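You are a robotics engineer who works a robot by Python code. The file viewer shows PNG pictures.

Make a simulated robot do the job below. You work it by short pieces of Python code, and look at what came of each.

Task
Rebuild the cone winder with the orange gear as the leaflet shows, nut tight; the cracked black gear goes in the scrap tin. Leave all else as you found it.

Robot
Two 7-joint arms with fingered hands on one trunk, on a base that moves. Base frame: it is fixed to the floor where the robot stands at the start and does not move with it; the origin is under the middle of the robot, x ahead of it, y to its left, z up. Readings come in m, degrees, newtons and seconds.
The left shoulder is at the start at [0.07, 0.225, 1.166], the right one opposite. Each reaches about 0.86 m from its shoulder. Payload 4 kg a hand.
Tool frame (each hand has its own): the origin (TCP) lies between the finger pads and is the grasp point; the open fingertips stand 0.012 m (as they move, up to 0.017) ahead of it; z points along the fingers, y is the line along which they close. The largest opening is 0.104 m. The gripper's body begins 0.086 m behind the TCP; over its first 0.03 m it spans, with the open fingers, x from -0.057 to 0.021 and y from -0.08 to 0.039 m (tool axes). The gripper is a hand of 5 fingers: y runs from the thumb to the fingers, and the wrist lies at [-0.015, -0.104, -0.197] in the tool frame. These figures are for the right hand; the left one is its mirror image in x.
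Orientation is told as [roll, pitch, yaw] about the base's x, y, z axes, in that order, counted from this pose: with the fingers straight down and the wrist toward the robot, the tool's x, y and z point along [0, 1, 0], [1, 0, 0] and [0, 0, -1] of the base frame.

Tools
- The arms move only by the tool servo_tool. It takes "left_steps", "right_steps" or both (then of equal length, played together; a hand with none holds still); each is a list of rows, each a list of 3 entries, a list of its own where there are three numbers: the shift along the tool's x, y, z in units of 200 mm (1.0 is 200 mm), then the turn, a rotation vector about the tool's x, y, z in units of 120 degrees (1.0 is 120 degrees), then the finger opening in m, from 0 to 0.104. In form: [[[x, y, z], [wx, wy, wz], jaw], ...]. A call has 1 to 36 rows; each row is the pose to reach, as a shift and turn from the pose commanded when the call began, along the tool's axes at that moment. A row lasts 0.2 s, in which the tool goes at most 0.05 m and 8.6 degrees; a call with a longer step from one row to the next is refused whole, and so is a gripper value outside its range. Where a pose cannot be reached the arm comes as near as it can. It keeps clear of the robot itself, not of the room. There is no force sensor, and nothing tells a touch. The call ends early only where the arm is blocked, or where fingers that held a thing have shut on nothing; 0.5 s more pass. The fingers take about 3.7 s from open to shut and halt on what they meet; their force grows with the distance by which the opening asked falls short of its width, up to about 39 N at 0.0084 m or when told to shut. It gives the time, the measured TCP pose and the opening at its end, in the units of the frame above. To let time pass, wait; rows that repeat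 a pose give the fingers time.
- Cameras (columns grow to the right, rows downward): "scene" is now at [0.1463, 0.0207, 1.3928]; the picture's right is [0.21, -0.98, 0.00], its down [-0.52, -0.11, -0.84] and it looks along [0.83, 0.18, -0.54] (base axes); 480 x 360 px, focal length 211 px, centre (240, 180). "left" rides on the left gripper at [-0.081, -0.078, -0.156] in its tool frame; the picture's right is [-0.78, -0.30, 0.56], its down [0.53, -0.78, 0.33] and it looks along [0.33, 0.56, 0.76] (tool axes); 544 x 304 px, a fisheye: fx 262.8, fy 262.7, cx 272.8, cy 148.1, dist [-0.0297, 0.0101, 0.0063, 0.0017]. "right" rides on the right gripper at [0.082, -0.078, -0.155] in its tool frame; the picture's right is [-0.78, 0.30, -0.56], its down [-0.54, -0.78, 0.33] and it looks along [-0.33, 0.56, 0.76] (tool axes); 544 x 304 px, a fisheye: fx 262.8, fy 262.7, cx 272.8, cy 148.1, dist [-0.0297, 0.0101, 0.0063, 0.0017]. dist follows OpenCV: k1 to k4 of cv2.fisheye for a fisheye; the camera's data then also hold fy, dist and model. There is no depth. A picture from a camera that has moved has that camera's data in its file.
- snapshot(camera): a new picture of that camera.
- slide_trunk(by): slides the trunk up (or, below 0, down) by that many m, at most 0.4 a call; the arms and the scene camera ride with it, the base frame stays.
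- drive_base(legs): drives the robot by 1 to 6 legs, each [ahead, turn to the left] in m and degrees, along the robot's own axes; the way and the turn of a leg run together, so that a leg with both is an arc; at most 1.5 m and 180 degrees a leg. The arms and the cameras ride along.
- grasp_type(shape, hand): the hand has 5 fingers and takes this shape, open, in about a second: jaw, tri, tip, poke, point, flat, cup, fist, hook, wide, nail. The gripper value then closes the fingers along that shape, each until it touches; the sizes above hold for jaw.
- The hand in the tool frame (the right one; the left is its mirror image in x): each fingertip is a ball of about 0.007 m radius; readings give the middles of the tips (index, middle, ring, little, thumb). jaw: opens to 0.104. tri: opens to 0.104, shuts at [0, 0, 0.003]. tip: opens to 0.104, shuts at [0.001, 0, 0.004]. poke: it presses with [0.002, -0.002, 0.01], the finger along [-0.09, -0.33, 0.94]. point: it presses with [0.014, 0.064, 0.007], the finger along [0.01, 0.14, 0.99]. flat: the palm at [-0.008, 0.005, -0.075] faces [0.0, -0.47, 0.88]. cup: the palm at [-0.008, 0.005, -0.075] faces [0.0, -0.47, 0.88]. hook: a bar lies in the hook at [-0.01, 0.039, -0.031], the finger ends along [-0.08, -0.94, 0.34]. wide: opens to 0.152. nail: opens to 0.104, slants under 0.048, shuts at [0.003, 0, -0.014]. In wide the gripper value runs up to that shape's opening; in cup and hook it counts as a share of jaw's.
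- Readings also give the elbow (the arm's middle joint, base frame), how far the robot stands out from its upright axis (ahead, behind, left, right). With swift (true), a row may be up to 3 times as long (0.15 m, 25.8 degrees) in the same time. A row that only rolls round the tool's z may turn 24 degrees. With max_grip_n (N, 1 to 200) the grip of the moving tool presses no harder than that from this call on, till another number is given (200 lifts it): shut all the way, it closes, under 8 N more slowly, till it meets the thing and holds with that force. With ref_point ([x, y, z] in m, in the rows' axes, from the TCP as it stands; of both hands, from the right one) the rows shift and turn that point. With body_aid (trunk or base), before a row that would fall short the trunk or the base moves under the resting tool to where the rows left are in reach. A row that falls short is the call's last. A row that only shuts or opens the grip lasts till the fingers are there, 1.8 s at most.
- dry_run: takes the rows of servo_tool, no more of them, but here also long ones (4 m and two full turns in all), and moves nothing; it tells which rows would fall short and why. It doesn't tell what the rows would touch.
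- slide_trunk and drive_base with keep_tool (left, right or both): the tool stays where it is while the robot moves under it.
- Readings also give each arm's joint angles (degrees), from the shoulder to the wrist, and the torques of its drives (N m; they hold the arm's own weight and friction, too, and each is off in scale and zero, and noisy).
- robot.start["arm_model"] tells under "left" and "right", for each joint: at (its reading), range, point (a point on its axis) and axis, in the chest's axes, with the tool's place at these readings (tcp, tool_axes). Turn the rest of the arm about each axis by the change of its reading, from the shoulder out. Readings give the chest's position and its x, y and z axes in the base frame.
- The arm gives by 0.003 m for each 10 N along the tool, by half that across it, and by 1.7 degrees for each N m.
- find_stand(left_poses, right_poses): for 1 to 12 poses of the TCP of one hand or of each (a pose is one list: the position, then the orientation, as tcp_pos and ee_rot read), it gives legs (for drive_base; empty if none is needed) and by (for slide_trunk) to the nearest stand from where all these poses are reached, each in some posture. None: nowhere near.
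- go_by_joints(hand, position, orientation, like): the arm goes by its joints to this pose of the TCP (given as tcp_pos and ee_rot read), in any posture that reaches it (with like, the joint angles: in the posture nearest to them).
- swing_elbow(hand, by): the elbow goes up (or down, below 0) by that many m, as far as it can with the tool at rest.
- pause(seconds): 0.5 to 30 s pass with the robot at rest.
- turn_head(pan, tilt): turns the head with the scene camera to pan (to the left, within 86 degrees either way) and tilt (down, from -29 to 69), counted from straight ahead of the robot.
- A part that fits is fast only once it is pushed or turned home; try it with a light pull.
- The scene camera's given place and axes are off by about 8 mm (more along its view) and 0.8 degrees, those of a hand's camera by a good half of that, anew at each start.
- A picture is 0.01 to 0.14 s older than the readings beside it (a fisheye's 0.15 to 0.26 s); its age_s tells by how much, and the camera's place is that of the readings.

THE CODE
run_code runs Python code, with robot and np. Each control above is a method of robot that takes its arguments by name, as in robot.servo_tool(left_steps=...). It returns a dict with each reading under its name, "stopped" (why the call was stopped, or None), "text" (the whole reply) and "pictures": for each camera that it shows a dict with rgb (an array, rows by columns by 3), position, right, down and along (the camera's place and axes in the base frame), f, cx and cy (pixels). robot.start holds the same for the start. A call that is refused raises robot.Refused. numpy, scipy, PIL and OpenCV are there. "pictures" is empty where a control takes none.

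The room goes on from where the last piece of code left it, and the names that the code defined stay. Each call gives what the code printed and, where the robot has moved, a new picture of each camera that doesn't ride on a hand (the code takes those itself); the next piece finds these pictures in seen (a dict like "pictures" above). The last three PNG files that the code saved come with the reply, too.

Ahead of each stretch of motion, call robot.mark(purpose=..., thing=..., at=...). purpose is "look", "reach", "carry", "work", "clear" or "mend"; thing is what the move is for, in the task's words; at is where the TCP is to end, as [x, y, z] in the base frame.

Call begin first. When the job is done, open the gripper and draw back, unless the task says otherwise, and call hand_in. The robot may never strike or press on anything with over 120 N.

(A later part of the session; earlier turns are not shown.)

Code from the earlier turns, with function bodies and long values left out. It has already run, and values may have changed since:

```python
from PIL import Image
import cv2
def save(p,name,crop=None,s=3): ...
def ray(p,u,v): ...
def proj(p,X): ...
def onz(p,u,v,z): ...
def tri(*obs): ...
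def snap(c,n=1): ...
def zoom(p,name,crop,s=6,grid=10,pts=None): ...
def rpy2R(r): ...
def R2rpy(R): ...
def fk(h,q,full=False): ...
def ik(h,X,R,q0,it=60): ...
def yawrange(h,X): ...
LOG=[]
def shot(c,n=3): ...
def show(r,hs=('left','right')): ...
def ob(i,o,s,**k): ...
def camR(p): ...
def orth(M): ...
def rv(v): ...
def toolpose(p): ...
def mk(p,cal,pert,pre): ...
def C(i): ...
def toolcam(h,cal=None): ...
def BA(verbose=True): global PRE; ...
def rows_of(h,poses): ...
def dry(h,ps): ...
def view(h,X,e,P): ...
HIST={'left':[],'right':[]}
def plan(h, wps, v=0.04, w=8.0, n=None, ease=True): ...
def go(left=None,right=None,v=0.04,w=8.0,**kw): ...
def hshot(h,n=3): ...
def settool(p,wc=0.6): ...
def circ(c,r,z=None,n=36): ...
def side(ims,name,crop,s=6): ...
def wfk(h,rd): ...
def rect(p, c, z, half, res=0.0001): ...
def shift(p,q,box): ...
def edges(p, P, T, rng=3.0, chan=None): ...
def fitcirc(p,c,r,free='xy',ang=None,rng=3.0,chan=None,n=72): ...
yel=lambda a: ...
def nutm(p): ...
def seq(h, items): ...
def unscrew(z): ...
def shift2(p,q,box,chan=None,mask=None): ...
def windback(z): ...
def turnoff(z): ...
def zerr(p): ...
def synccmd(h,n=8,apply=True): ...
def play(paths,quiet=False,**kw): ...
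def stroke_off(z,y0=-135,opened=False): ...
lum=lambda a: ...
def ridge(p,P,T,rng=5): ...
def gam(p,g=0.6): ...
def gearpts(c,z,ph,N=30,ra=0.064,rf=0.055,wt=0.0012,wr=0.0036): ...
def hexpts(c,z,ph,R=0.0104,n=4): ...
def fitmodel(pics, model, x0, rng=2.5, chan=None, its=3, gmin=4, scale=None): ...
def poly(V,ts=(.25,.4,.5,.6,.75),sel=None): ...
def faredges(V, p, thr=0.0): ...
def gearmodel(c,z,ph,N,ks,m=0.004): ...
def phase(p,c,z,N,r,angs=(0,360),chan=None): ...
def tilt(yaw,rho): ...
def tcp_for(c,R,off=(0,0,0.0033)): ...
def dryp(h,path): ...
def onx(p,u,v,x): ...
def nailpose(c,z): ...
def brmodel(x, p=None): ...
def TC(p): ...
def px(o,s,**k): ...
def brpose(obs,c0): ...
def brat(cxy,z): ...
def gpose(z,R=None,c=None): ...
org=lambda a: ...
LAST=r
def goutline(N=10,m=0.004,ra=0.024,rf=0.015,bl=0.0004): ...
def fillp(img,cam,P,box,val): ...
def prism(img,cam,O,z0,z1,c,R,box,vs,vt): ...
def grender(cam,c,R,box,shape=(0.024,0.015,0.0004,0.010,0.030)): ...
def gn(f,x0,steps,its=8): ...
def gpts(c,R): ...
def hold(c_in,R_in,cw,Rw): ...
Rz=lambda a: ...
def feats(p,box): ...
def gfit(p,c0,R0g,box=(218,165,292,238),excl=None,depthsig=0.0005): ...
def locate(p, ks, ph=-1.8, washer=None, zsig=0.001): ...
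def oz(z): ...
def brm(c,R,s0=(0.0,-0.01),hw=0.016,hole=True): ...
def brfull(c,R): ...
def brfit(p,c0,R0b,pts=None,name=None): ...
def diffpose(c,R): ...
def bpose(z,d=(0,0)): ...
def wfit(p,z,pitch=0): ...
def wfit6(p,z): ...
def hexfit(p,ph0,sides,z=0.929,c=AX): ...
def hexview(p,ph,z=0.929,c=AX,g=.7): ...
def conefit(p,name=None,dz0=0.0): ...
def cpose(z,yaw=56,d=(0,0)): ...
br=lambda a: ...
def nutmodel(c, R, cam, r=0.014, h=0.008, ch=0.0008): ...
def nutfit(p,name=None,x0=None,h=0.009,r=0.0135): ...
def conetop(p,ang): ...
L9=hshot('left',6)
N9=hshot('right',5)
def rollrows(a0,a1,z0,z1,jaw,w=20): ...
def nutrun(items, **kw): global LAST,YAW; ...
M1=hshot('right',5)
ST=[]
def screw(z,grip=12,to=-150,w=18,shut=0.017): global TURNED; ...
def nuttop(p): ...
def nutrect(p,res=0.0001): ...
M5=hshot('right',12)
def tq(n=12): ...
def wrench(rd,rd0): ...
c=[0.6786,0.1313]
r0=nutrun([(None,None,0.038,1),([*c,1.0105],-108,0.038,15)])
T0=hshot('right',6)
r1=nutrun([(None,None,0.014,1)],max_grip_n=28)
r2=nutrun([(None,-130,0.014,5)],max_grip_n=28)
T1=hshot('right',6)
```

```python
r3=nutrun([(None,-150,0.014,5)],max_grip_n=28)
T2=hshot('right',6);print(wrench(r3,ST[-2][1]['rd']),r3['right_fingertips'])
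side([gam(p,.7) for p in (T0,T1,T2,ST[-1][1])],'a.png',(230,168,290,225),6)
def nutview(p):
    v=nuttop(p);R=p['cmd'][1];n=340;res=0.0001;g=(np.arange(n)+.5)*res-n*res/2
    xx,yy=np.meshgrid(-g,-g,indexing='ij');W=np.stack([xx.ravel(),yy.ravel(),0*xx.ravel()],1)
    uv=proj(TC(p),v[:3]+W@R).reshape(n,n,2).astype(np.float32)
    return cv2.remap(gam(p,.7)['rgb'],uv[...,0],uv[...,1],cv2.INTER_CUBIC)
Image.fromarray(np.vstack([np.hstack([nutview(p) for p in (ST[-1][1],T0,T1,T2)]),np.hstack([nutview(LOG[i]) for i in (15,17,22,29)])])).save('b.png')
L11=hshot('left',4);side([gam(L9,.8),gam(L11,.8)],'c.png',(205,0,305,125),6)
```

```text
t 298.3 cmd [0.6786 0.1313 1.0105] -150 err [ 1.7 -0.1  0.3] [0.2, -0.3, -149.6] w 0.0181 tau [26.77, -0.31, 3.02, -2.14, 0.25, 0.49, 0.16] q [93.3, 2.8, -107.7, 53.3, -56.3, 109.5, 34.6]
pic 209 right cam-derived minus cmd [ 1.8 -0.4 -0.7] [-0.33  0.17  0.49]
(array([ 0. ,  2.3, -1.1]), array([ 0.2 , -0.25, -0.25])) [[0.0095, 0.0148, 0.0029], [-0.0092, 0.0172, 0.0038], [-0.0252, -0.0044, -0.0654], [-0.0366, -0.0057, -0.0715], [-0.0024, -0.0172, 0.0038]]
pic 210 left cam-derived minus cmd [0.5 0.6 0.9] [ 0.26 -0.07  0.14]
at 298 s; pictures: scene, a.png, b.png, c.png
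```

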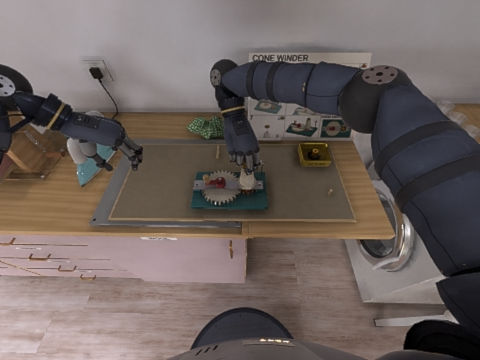

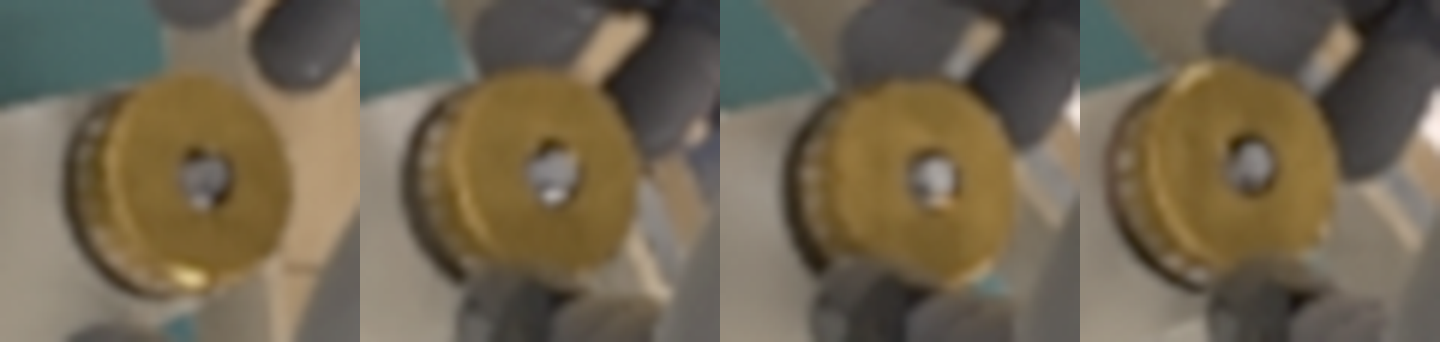

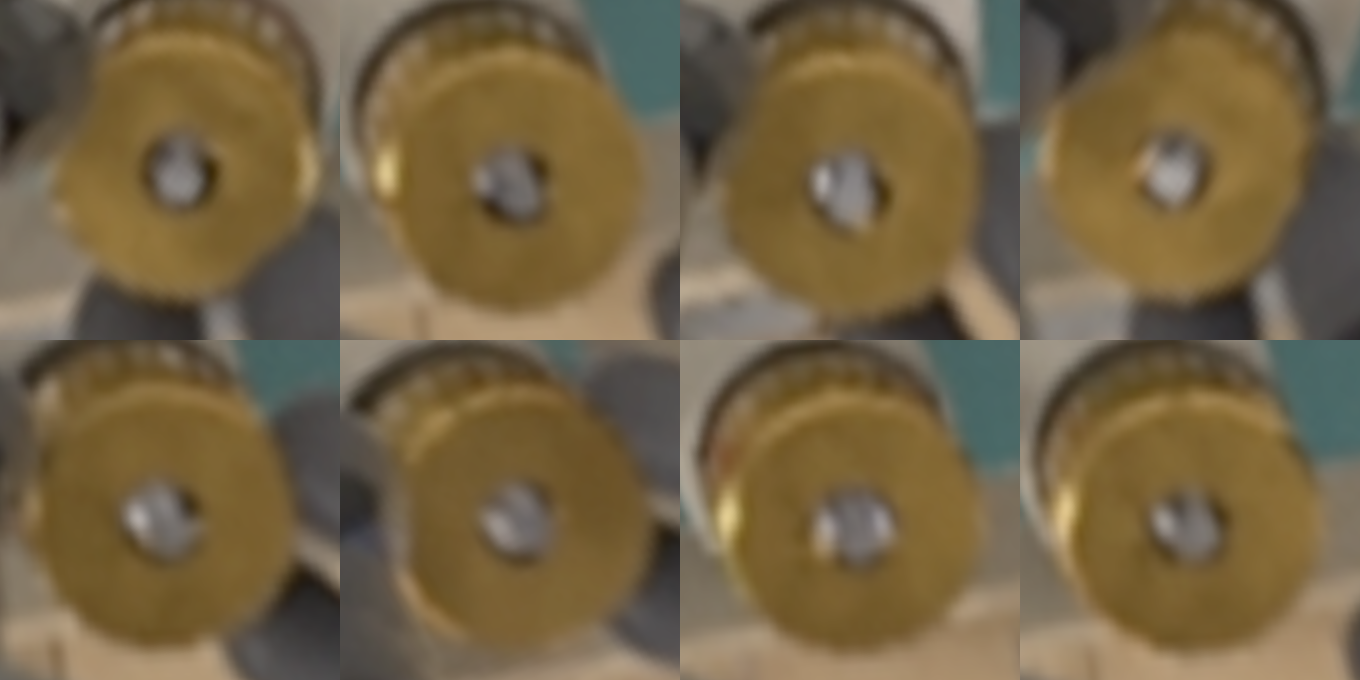

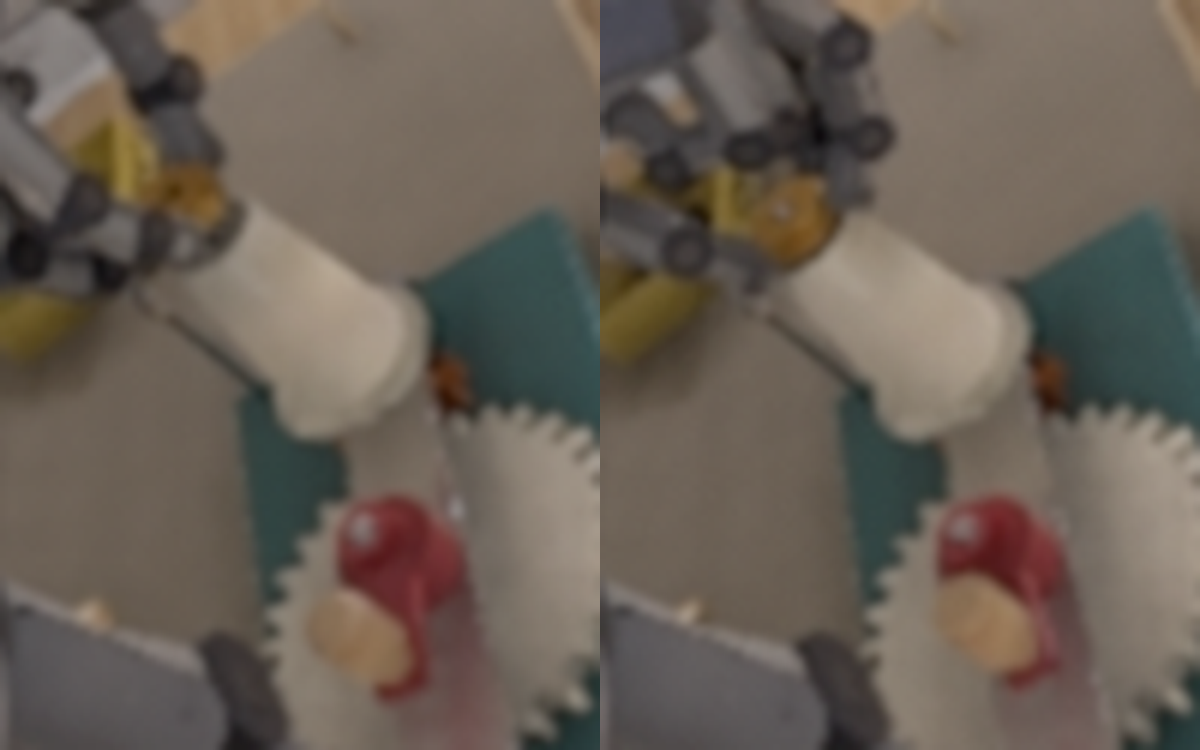

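```python
def tipmeas(p):
    cam=TC(p)
    v,e=fitcirc(cam,[0,0,0.001],0.0136,'xy',ang=np.arange(85,250,3),chan=yel,rng=4)
    u0,v0=proj(cam,v[:3])[0]
    im=p['rgb'].astype(float);yy,xx=np.mgrid[:im.shape[0],:im.shape[1]]
    for it in range(3):
        rr=np.hypot(xx-u0,yy-v0);ring=(rr>7.5)&(rr<10.5);f=np.median(im[ring],0)
        g=(im[...,2]-f[2]/f[0]*im[...,0])/f[0];m=rr<7.5;w=np.clip(g,0,None)*m
        u0,v0=(w*xx).sum()/w.sum(),(w*yy).sum()/w.sum()
    uc,vc=proj(cam,v[:3])[0]
    return round(w.sum(),1),round(u0-uc,2),round(v0-vc,2),round(np.sqrt((w*((xx-u0)**2+(yy-v0)**2)).sum()/w.sum()),2)
print('yaw -108');
for i in (15,22,24,29,32,36,38): print(i,tipmeas(LOG[i]))
print('T0',tipmeas(T0));print('T1',tipmeas(T1))
print('yaw 70')
for i in (21,25,27,30,34,37,39,40,41,42): print(i,tipmeas(LOG[i]))
for k,s in enumerate(ST): print(220*(k+1),tipmeas(s[0]))
print('yaw -150')
for k,p in enumerate([M1]+[s[1] for s in ST]+[T2]): print(220*(k+1),tipmeas(p))
def holecrop(p,s=14):
    cam=TC(p);v,e=fitcirc(cam,[0,0,0.001],0.0136,'xy',ang=np.arange(85,250,3),chan=yel,rng=4);u0,v0=proj(cam,v[:3])[0]
    t=tipmeas(p);M=np.array([[1/s,0,u0+t[1]-8],[0,1/s,v0+t[2]-8]]);return cv2.warpAffine(gam(p,.8)['rgb'],M,(16*s,16*s),flags=cv2.INTER_CUBIC|cv2.WARP_INVERSE_MAP)
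rows=[[LOG[i] for i in (38,36,32,29,24,22,15)]+[T0],[LOG[i] for i in (42,41,39,37,34,30,25,21)],[N9]+[s[0] for s in ST]+[T1],[M1]+[s[1] for s in ST]+[T2]]
Image.fromarray(np.vstack([np.hstack([holecrop(p,12) for p in r_]) for r_ in rows])).save('a.png')
```

```text
yaw -108
15 (np.float64(40.8), np.float64(0.63), np.float64(1.47), np.float64(3.54))
22 (np.float64(43.9), np.float64(1.6), np.float64(-0.35), np.float64(3.78))
24 (np.float64(37.6), np.float64(0.92), np.float64(2.33), np.float64(3.5))
29 (np.float64(28.9), np.float64(1.56), np.float64(1.11), np.float64(3.35))
32 (np.float64(27.1), np.float64(1.48), np.float64(1.3), np.float64(3.38))
36 (np.float64(22.1), np.float64(1.45), np.float64(0.8), np.float64(3.26))
38 (np.float64(16.7), np.float64(1.4), np.float64(0.58), np.float64(3.21))
T0 (np.float64(29.3), np.float64(1.12), np.float64(0.64), np.float64(3.55))
T1 (np.float64(40.9), np.float64(1.85), np.float64(0.28), np.float64(3.48))
yaw 70
21 (np.float64(39.9), np.float64(1.27), np.float64(0.06), np.float64(3.57))
25 (np.float64(45.9), np.float64(0.41), np.float64(0.47), np.float64(3.38))
27 (np.float64(39.9), np.float64(0.7), np.float64(1.16), np.float64(3.36))
30 (np.float64(28.9), np.float64(1.13), np.float64(0.75), np.float64(3.41))
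34 (np.float64(23.2), np.float64(1.3), np.float64(1.48), np.float64(3.26))
37 (np.float64(21.9), np.float64(0.88), np.float64(1.6), np.float64(3.18))
39 (np.float64(22.7), np.float64(0.55), np.float64(0.8), np.float64(3.13))
40 (np.float64(21.2), np.float64(1.13), np.float64(0.09), np.float64(3.32))
41 (np.float64(18.5), np.float64(-0.2), np.float64(1.32), np.float64(3.07))
42 (np.float64(16.0), np.float64(0.24), np.float64(1.91), np.float64(3.63))
220 (np.float64(17.5), np.float64(0.48), np.float64(0.32), np.float64(3.44))
440 (np.float64(21.0), np.float64(0.92), np.float64(0.24), np.float64(3.45))
660 (np.float64(21.4), np.float64(1.74), np.float64(0.31), np.float64(3.42))
880 (np.float64(27.8), np.float64(0.86), np.float64(-0.33), np.float64(3.39))
1100 (np.float64(44.5), np.float64(0.73), np.float64(0.08), np.float64(3.43))
1320 (np.float64(37.0), np.float64(1.14), np.float64(-0.08), np.float64(3.48))
yaw -150
220 (np.float64(14.8), np.float64(-0.88), np.float64(1.93), np.float64(3.15))
440 (np.float64(18.2), np.float64(-0.76), np.float64(1.91), np.float64(2.85))
660 (np.float64(21.5), np.float64(1.07), np.float64(-0.54), np.float64(3.0))
880 (np.float64(23.7), np.float64(-0.12), np.float64(0.99), np.float64(3.2))
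1100 (np.float64(25.5), np.float64(1.48), np.float64(0.31), np.float64(3.21))
1320 (np.float64(34.0), np.float64(1.58), np.float64(0.31), np.float64(3.5))
1540 (np.float64(28.6), np.float64(-0.95), np.float64(-1.32), np.float64(3.48))
1760 (np.float64(32.1), np.float64(0.73), np.float64(1.76), np.float64(3.35))
at 298 s; pictures: a.png
```

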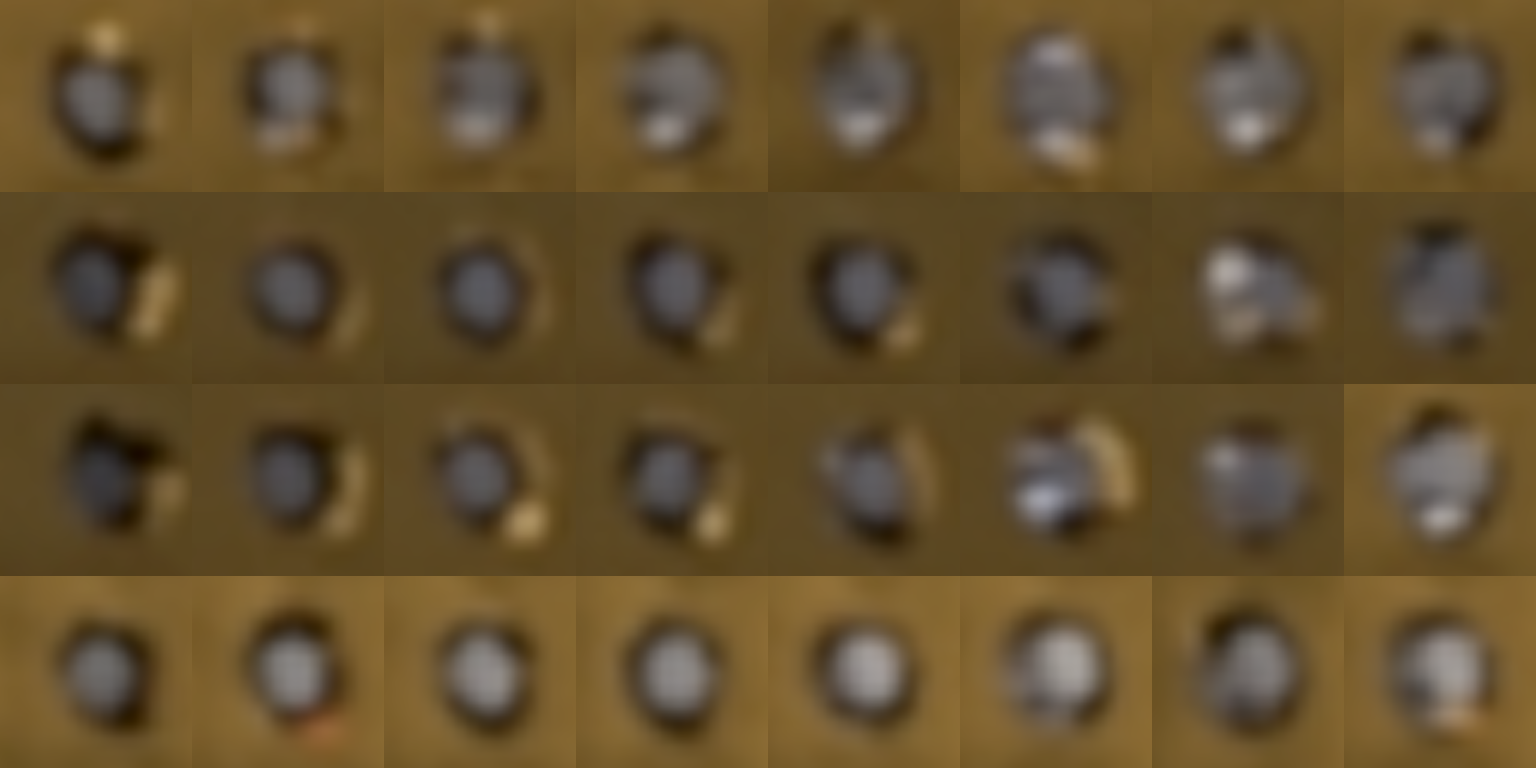

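```python
r0=nutrun([(None,None,0.038,1),([*c,1.0127],-78,0.038,18)])
U0=hshot('right',6)
r2=nutrun([(None,None,0.014,1),(None,-108,0.014,6)],max_grip_n=24)
U1=hshot('right',6);print(wrench(r2,T0['rd']),r2['right_fingertips'])
side([gam(p,.7) for p in (LOG[15],T0,U0,U1)],'a.png',(230,168,290,225),6)
L12=hshot('left',4);side([gam(L11,.8),gam(L12,.8)],'c.png',(205,0,305,125),6)
```

```text
t 300.7 cmd [0.6786 0.1313 1.0127] -78 err [ 1.6  1.6 -0.2] [-0.3, 0.1, -78.0] w 0.0392 tau [24.99, 0.83, 3.07, -2.61, -0.67, 0.99, 0.03] q [101.0, 1.6, -113.5, 77.6, -83.3, 106.0, -15.8]
pic 211 right cam-derived minus cmd [ 1.9  0.2 -0.5] [0.08 0.22 0.02]
t 302.9 cmd [0.6786 0.1313 1.0127] -108 err [ 1.4  0.7 -0.7] [0.1, 0.0, -107.7] w 0.0177 tau [23.83, 0.49, 2.55, -1.84, 0.4, 1.57, 0.1] q [97.0, -0.1, -111.2, 63.9, -71.8, 111.4, 3.5]
pic 212 right cam-derived minus cmd [ 1.2 -0.1 -0.3] [-0.09 -0.1   0.28]
(array([-3.3, -1.5, -1.2]), array([-0.2 ,  0.28, -0.32])) [[0.0088, 0.0145, 0.0023], [-0.0088, 0.0157, 0.004], [-0.0253, -0.0051, -0.0647], [-0.0371, -0.0043, -0.0701], [-0.0012, -0.0171, 0.0024]]
pic 213 left cam-derived minus cmd [-0.3  1.2  0.8] [0.11 0.02 0.03]
at 303 s; pictures: scene, a.png, c.png
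```

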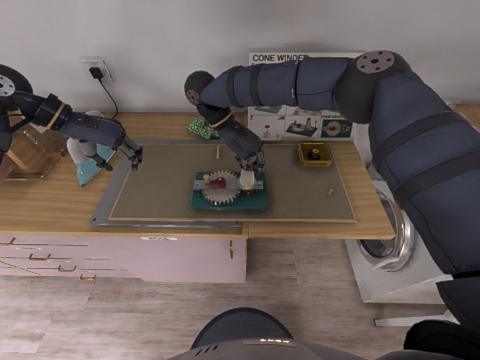

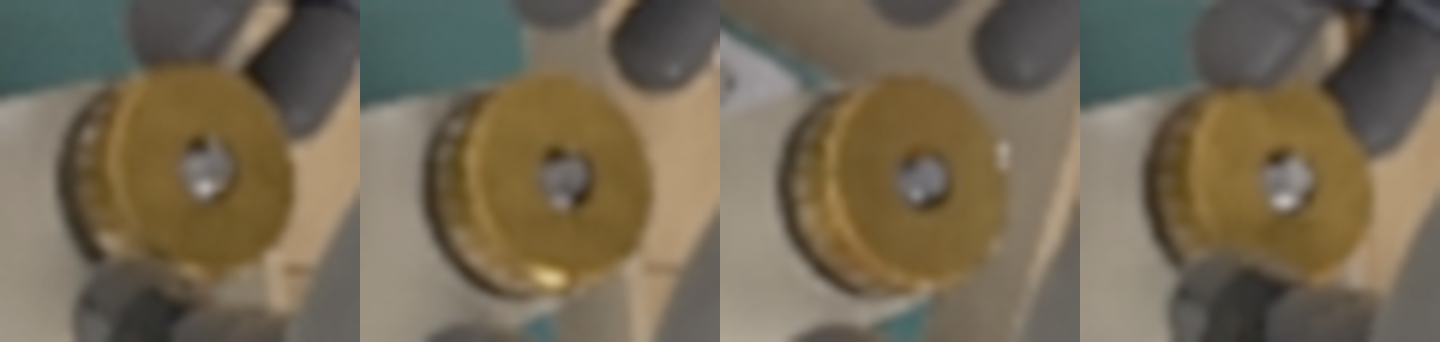

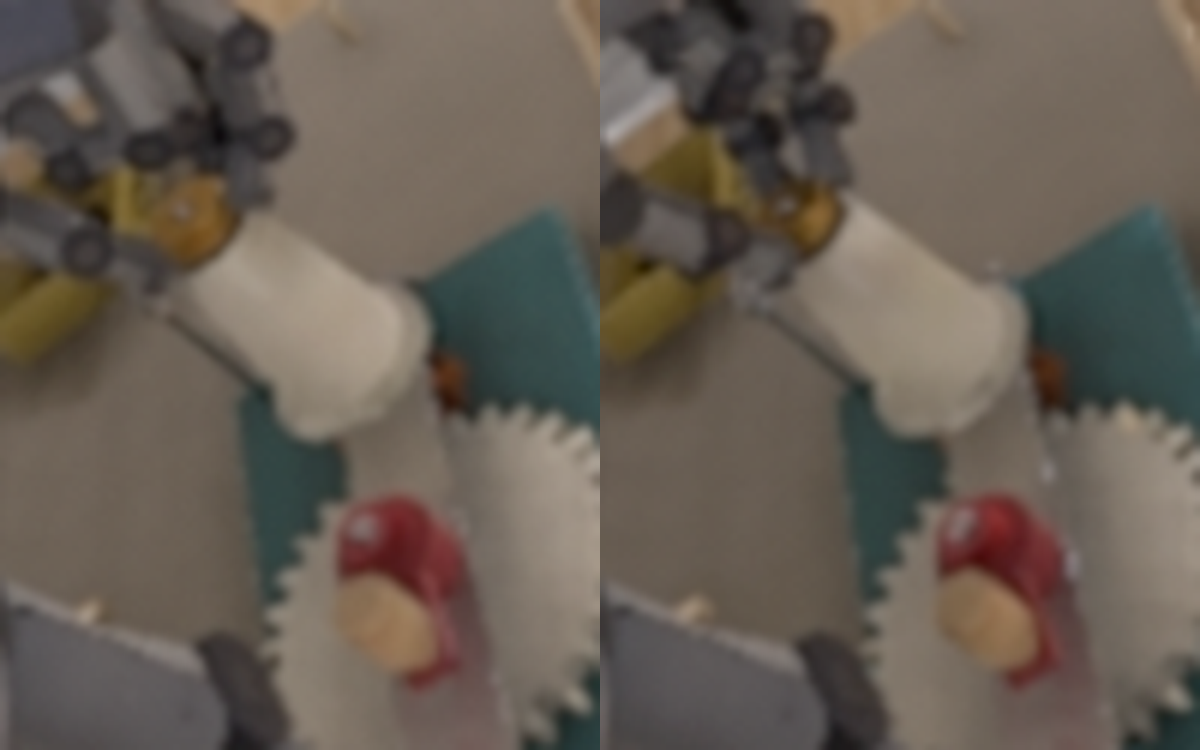

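```python
ps=[('M1',M1)]+[(str(440+220*k),s[1]) for k,s in enumerate(ST)]+[('T1',T1),('T2',T2),('U1',U1),('15',LOG[15]),('17',LOG[17]),('19',LOG[19]),('24',LOG[24]),('25',LOG[25])]
ims=[]
for n,p in ps:
    im=np.array(Image.fromarray(gam(p,.6)['rgb']).crop((232,158,292,248)).resize((300,450),Image.LANCZOS))
    for x in (250,270): cv2.line(im,((x-232)*5,0),((x-232)*5,450),(0,255,255),1)
    cv2.putText(im,n,(5,20),0,.7,(255,255,0),2);ims.append(im)
    print(n,shift2(ST[3][1],p,(244,213,270,236)),shift2(ST[3][1],p,(258,150,290,172)),p['rd']['right_fingertips'][4])
Image.fromarray(np.vstack([np.hstack(ims[i:i+5]) for i in (0,5,10)])).save('a.png')
```

```text
M1 [-0.28 -1.45  0.97] [-0.2  -0.88  0.97] [0.0011, -0.0164, 0.0018]
440 [-0.68 -0.27  0.96] [-0.53  0.88  0.98] [0.001, -0.0183, 0.003]
660 [-0.78  0.83  0.98] [-0.41  1.01  0.98] [0.0008, -0.018, 0.0026]
880 [-0.05  0.56  0.97] [-0.04  0.11  0.98] [-0.0008, -0.0173, 0.0015]
1100 [0. 0. 1.] [0. 0. 1.] [0.0002, -0.0187, 0.0029]
1320 [0.47 0.39 0.99] [-0.86  0.79  0.96] [-0.0004, -0.0181, 0.0016]
1540 [6.7  0.34 0.84] [0.77 0.17 0.91] [-0.0054, -0.0144, 0.0013]
T1 [2.59 1.36 0.92] [-1.87  0.01  0.86] [-0.0031, -0.0174, 0.0031]
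T2 [1.98 0.35 0.96] [-0.27  1.    0.98] [-0.0024, -0.0172, 0.0038]
U1 [ 1.65 -0.42  0.73] [-2.67  0.9   0.74] [-0.0012, -0.0171, 0.0024]
15 [-0.99  1.81  0.7 ] [ 0.1  -2.4   0.74] [0.0002, -0.0179, 0.0019]
17 [-3.92 -2.56  0.81] [0.02 0.5  0.84] [0.0033, -0.0181, 0.0038]
19 [-2.58 -5.6   0.88] [-1.35  3.79  0.71] [0.0036, -0.0155, 0.0022]
24 [0.3  0.6  0.71] [-0.65 -0.18  0.78] [-0.0013, -0.0187, 0.0025]
25 [ 0.72 -0.15  0.48] [0.34 0.8  0.75] [0.0001, -0.0169, 0.0028]
at 303 s; pictures: a.png
```

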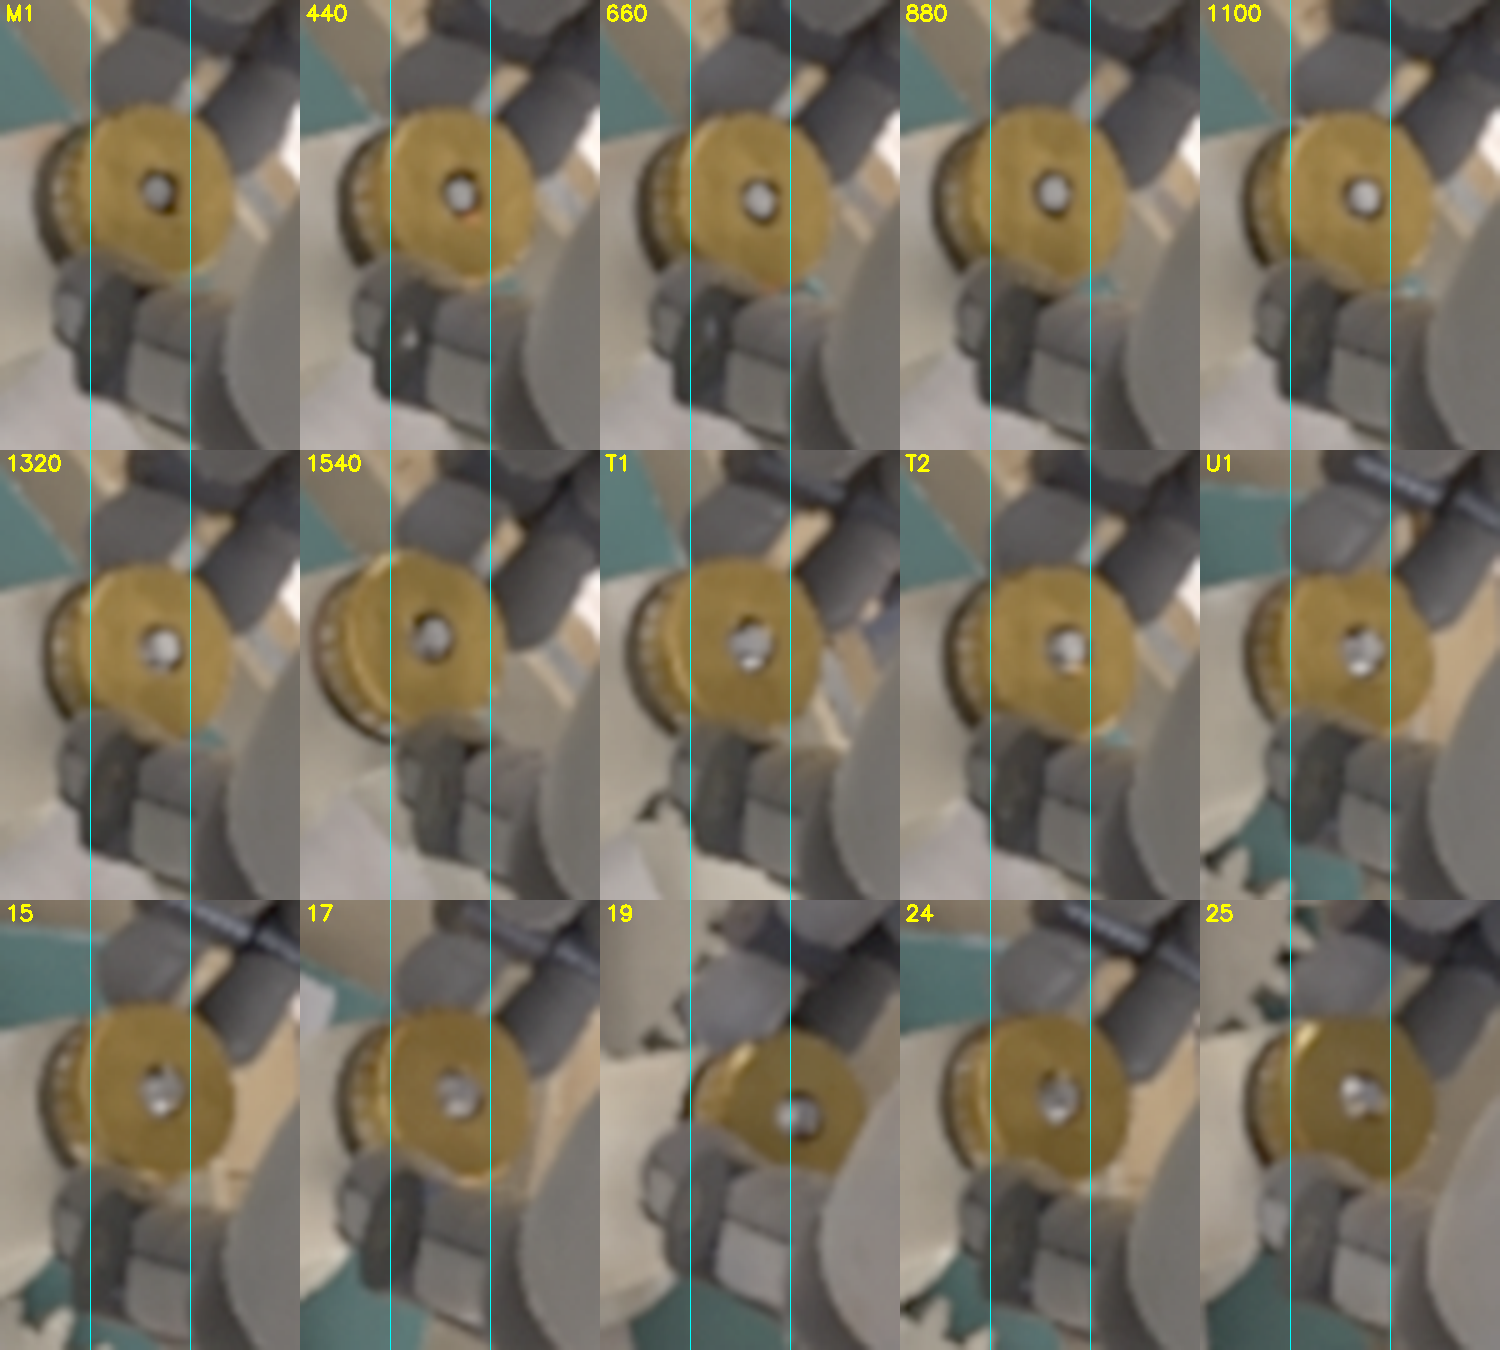

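```python
def gauge(p): 
    a=shift2(ST[3][1],p,(244,213,270,236));b=shift2(ST[3][1],p,(258,150,290,172));print('thumb',a,'index',b,p['rd']['right_fingertips'][0],p['rd']['right_fingertips'][1],p['rd']['right_fingertips'][4])
r3=nutrun([(None,-150,0.014,7)],max_grip_n=24)
U2=hshot('right',6);gauge(U2);print(wrench(r3,ST[-2][1]['rd']),tipmeas(U2))
side([gam(p,.7) for p in (ST[-2][1],ST[-1][1],T2,U2)],'a.png',(230,160,290,240),6)
Image.fromarray(np.hstack([holecrop(p,20) for p in (ST[-2][1],ST[-1][1],T2,U2)])).save('b.png')
L13=hshot('left',4);side([gam(L12,.8),gam(L13,.8)],'c.png',(205,0,305,125),6)
```

```text
t 304.8 cmd [0.6786 0.1313 1.0127] -150 err [ 0.9  1.5 -0.9] [0.0, 0.0, -149.8] w 0.0183 tau [26.54, 0.8, 2.44, -2.27, -0.13, 1.45, 0.29] q [94.1, 2.9, -108.8, 53.9, -54.9, 108.5, 34.7]
pic 214 right cam-derived minus cmd [ 0.3  1.3 -0.9] [ 0.02 -0.04  0.16]
thumb [-1.77 -1.99  0.95] index [-1.87  0.02  0.89] [0.0105, 0.0158, 0.003] [-0.0092, 0.0153, 0.0029] [0.0026, -0.0169, 0.0032]
(array([0.9, 0.1, 0.1]), array([-0.2 , -0.  , -0.12])) (np.float64(29.8), np.float64(1.5), np.float64(1.03), np.float64(3.47))
pic 215 left cam-derived minus cmd [-0.8  1.5  0.8] [0.09 0.   0.04]
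at 305 s; pictures: scene, a.png, b.png, c.png
```

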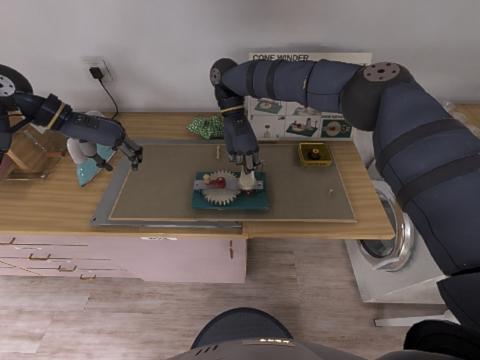

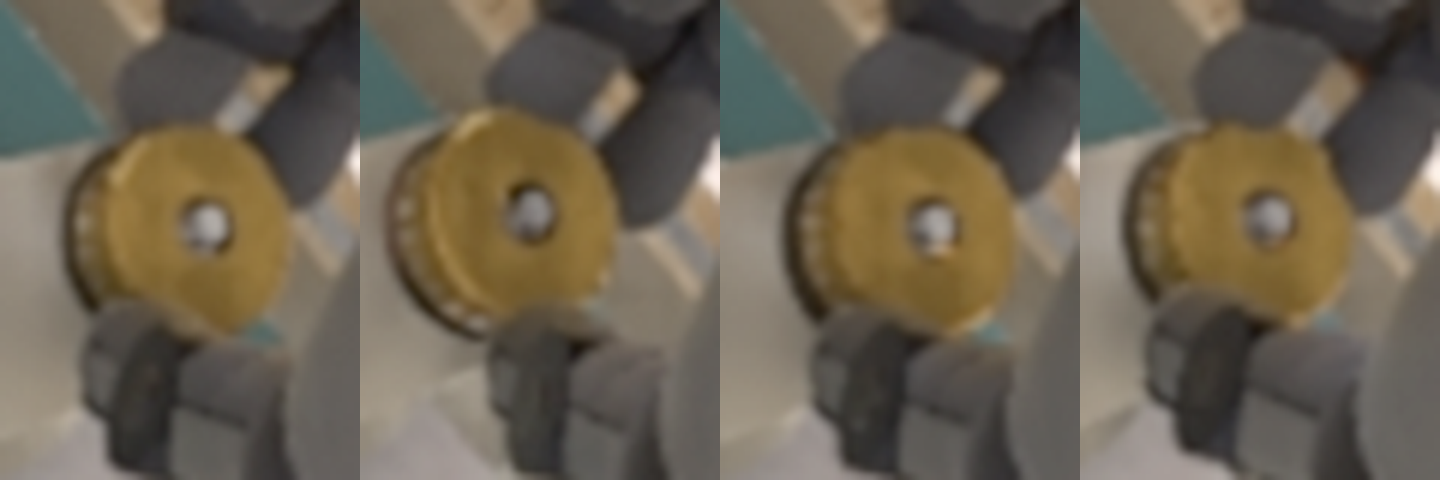

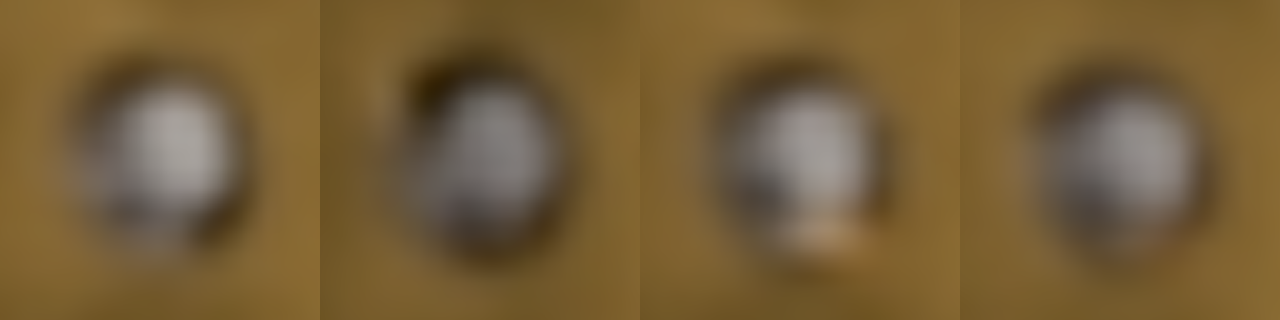

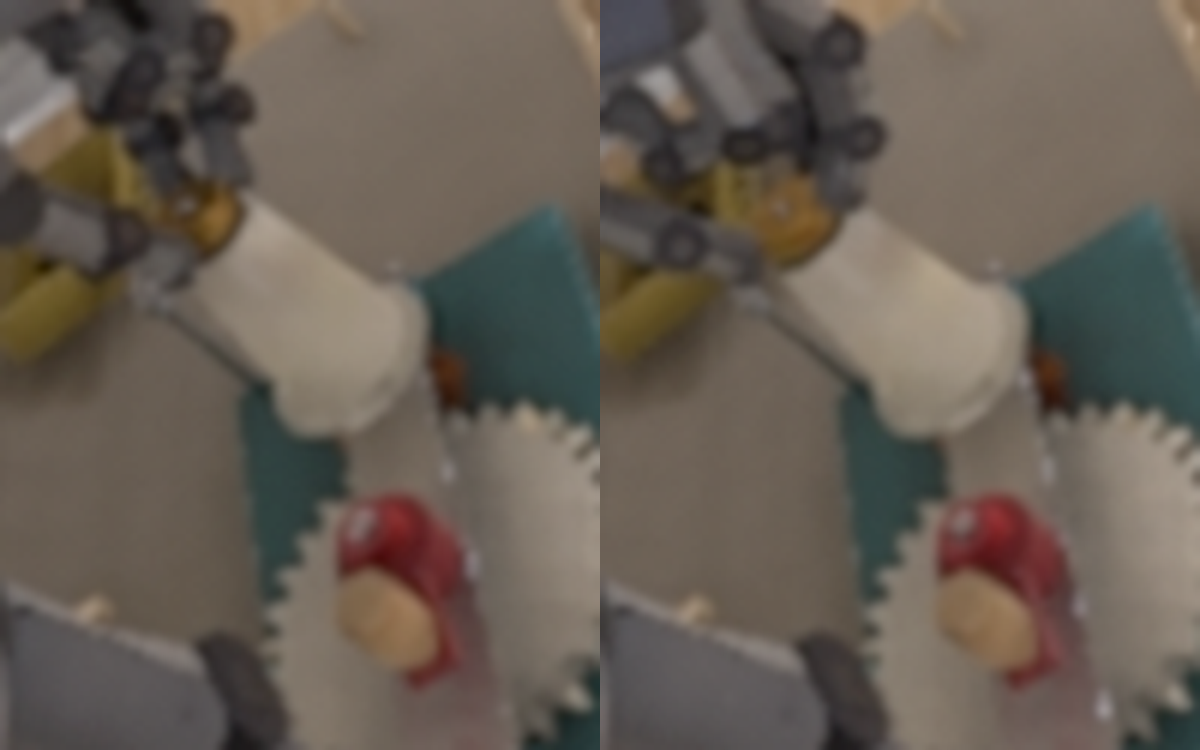

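```python
from scipy.ndimage import gaussian_filter1d
def nutc(p):
    cam=TC(p);zt=p['cmd'][0][2]+0.6*zerr(p)-1.011
    v,e=fitcirc(cam,[0,0,0.001],0.0136,'xy',ang=np.arange(85,250,3),chan=yel,rng=4);u0,v0=proj(cam,v[:3])[0]
    im=p['rgb'].astype(float);yy,xx=np.mgrid[:im.shape[0],:im.shape[1]];ch=im[...,0]-im[...,2]
    for it in range(5):
        rr=np.hypot(xx-u0,yy-v0);f=np.median(ch[(rr>7.5)&(rr<10)]);w=np.clip(0.85-ch/f,0,0.45)*(rr<8)
        u0,v0=(w*xx).sum()/w.sum(),(w*yy).sum()/w.sum()
    return onz(cam,u0,v0,zt)
ANG=np.arange(-110,111,0.5)
def band(p):
    c_=nutc(p);R=p['cmd'][1];a=np.radians(ANG);zs=np.linspace(-0.001,0.012,40)
    W=np.stack([0.0137*np.cos(a),0.0137*np.sin(a),0*a],1)@R
    uv=np.stack([proj(TC(p),c_+W+[0,0,z]) for z in zs]).astype(np.float32)
    return cv2.remap(p['rgb'].astype(np.float32),uv[...,0],uv[...,1],cv2.INTER_CUBIC)
ps=[('880',ST[2][1]),('1100',ST[3][1]),('1320',ST[4][1]),('1540',ST[5][1]),('T0',T0),('T1',T1),('T2',T2),('U0',U0),('U1',U1),('U2',U2),('15',LOG[15]),('17',LOG[17]),('22',LOG[22]),('24',LOG[24])]
rows=[];SIGS={}
for n,p in ps:
    B=band(p);Lb=B.mean(2);H=Lb/gaussian_filter1d(Lb,14,axis=1)-1
    o=p['cmd'][1]@(np.array(toolcam('right')['position']));a0=np.degrees(np.arctan2(o[1],o[0]))
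    wnd=np.clip(np.cos(np.radians(ANG-a0)*90/60),0,None)*(abs(ANG-a0)<60);SIGS[n]=H[14:28].mean(0)*wnd
    im=np.hstack([np.clip(B*1.8,0,255),np.repeat(np.clip(128+H*600,0,255)[...,None],3,2)]).astype(np.uint8).copy()
    cv2.putText(im,n,(2,14),0,.45,(0,255,255),1);rows.append(im)
Image.fromarray(np.vstack(rows)).resize((1500,1100),Image.BICUBIC).save('a.png')
Ns=np.arange(14,50);Pw=np.array([[abs((s*np.exp(-1j*N*np.radians(ANG))).sum()) for N in Ns] for s in SIGS.values()]);print(dict(zip(Ns.tolist(),Pw.mean(0).round(1).tolist())))
```

```text
{14: 2.4, 15: 2.1, 16: 2.1, 17: 2.3, 18: 2.6, 19: 2.5, 20: 2.5, 21: 2.7, 22: 3.4, 23: 3.9, 24: 4.0, 25: 3.7, 26: 3.3, 27: 2.7, 28: 1.8, 29: 1.1, 30: 0.8, 31: 0.7, 32: 0.7, 33: 0.7, 34: 0.7, 35: 0.7, 36: 0.6, 37: 0.6, 38: 0.5, 39: 0.5, 40: 0.4, 41: 0.4, 42: 0.4, 43: 0.3, 44: 0.3, 45: 0.3, 46: 0.2, 47: 0.2, 48: 0.2, 49: 0.2}
at 305 s; pictures: a.png
```

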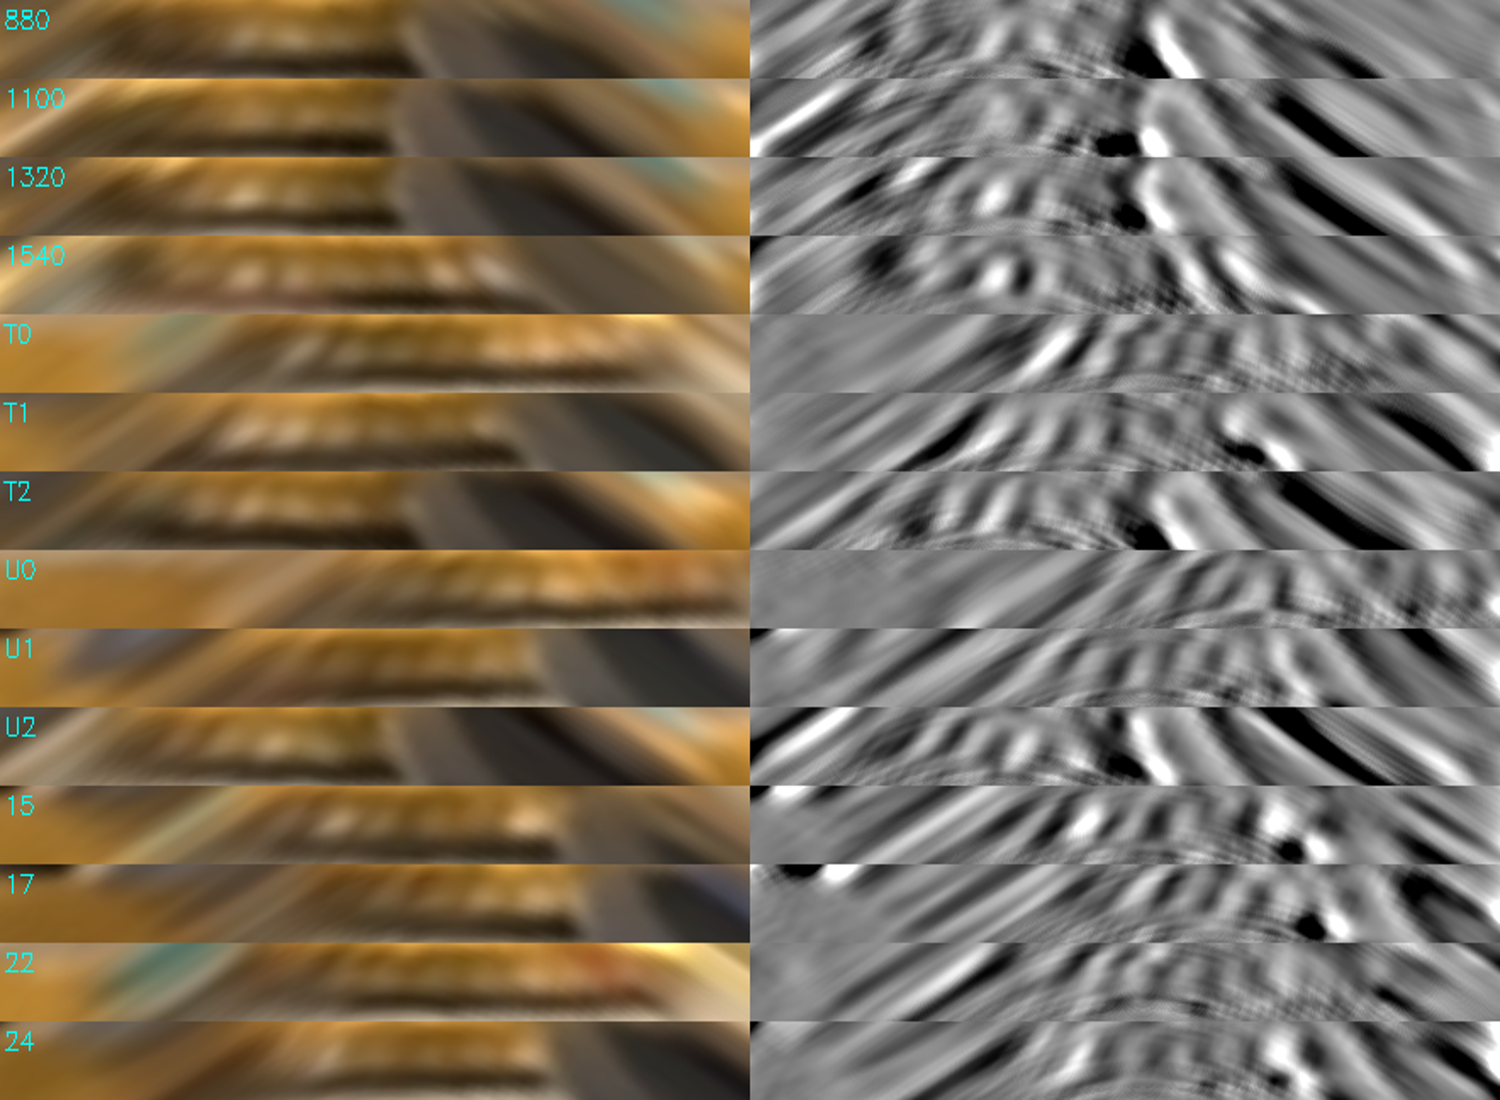

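```python
def knurl(p):
    B=band(p);Lb=B.mean(2);H=Lb/gaussian_filter1d(Lb,14,axis=1)-1
    o=p['cmd'][1]@(np.array(toolcam('right')['position']));a0=np.degrees(np.arctan2(o[1],o[0]))
    d=ANG-a0+10;wnd=np.cos(np.radians(d*90/38))**2*(abs(d)<38);z=(H[12:25].mean(0)*wnd*np.exp(-24j*np.radians(ANG))).sum()
    return round(float(-np.degrees(np.angle(z))/24%15),1),round(float(abs(z)),1)
for n,p in [('220',M1),('440',ST[0][1]),('660',ST[1][1])]+ps[:3]+[('1320b',M5)]+ps[3:]+[('14',LOG[14]),('29',LOG[29]),('32',LOG[32]),('36',LOG[36]),('38',LOG[38])]: print(n,knurl(p))
```

```text
220 (6.1, 3.5)
440 (5.7, 4.0)
660 (13.5, 2.2)
880 (6.4, 2.5)
1100 (10.2, 1.8)
1320 (7.6, 3.2)
1320b (7.6, 3.3)
1540 (7.6, 3.7)
T0 (7.1, 2.5)
T1 (5.4, 2.7)
T2 (7.9, 3.2)
U0 (9.8, 2.9)
U1 (4.4, 2.3)
U2 (0.9, 2.9)
15 (2.1, 2.2)
17 (2.3, 3.0)
22 (2.8, 2.1)
24 (1.3, 2.2)
14 (3.5, 0.7)
29 (3.8, 2.1)
32 (14.5, 1.6)
36 (14.3, 1.2)
38 (9.6, 1.5)
at 305 s; pictures: none, as the robot has not moved
```

```python
r4=nutrun([(None,-157.5,0.014,4)],max_grip_n=24)
U3=hshot('right',6);gauge(U3);print(wrench(r4,ST[-2][1]['rd']),tipmeas(U3),knurl(U3))
side([gam(p,.7) for p in (U2,U3)],'a.png',(230,160,290,240),10)
```

```text
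t 305.6 cmd [0.6786 0.1313 1.0127] -157.5 err [ 1.4  1.  -0.9] [-0.2, -0.2, -157.1] w 0.0178 tau [25.26, -0.67, 2.72, -2.18, 0.56, 1.48, 0.28] q [93.7, 4.4, -108.0, 53.9, -52.6, 106.7, 40.7]
pic 216 right cam-derived minus cmd [ 0.9  1.  -0.5] [0.   0.1  0.33]
thumb [ 0.35 -1.03  0.94] index [-1.66 -0.42  0.92] [0.0105, 0.0158, 0.003] [-0.0092, 0.0153, 0.0029] [-0.0001, -0.0174, 0.0019]
(array([ 3.5,  5.7, -1.5]), array([-1.2 ,  1.28, -0.06])) (np.float64(28.6), np.float64(1.22), np.float64(1.33), np.float64(3.38)) (0.3, 2.3)
at 306 s; pictures: scene, a.png
```

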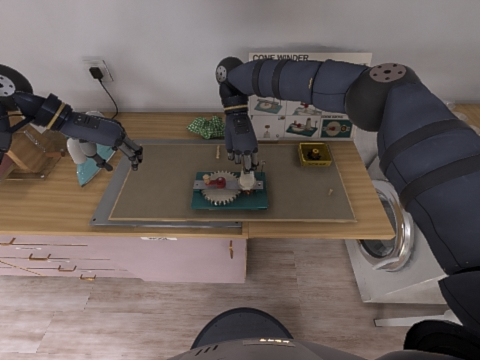

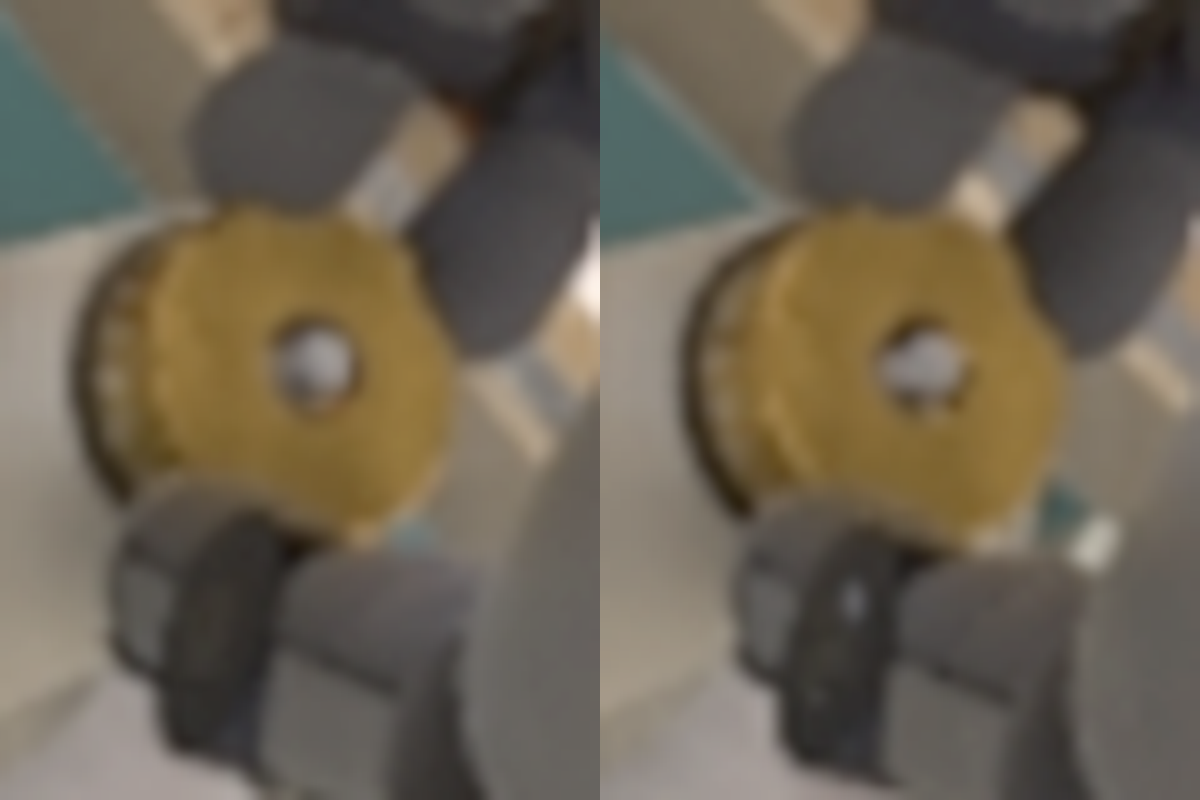

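```python
r5=nutrun([(None,-159,0.0125,4),(None,-168,0.0125,3)],max_grip_n=34)
U4=hshot('right',6);gauge(U4);print(wrench(r5,ST[-2][1]['rd']),tipmeas(U4),knurl(U4))
side([gam(p,.7) for p in (U3,U4)],'a.png',(230,160,290,240),10)
print(robot.start['right_tcp_pos'],robot.start['right_ee_rot'],robot.start['left_tcp_pos'])
```

```text
t 306.9 cmd [0.6786 0.1313 1.0127] -168 err [ 1.4  1.6 -1.1] [-0.2, 0.0, -167.8] w 0.0177 tau [24.93, 0.89, 2.4, -1.77, 0.5, 1.85, 0.3] q [93.4, 7.2, -107.0, 55.4, -49.5, 102.7, 49.7]
pic 217 right cam-derived minus cmd [ 2.2  1.1 -0.3] [ 0.2  -0.07  0.08]
thumb [ 2.66 -0.2   0.85] index [-2.05 -0.84  0.8 ] [0.0086, 0.0161, 0.0045] [-0.0101, 0.0143, 0.0024] [-0.0028, -0.0172, 0.0026]
(array([-0.9, -1. , -0.6]), array([-0.1 ,  0.52, -0.23])) (np.float64(28.0), np.float64(1.4), np.float64(1.2), np.float64(3.44)) (14.3, 3.1)
[0.4783, -0.016, 1.0415] [0.0, 0.1, 0.0] [0.338, 0.3848, 1.0404]
at 307 s; pictures: scene, a.png
```

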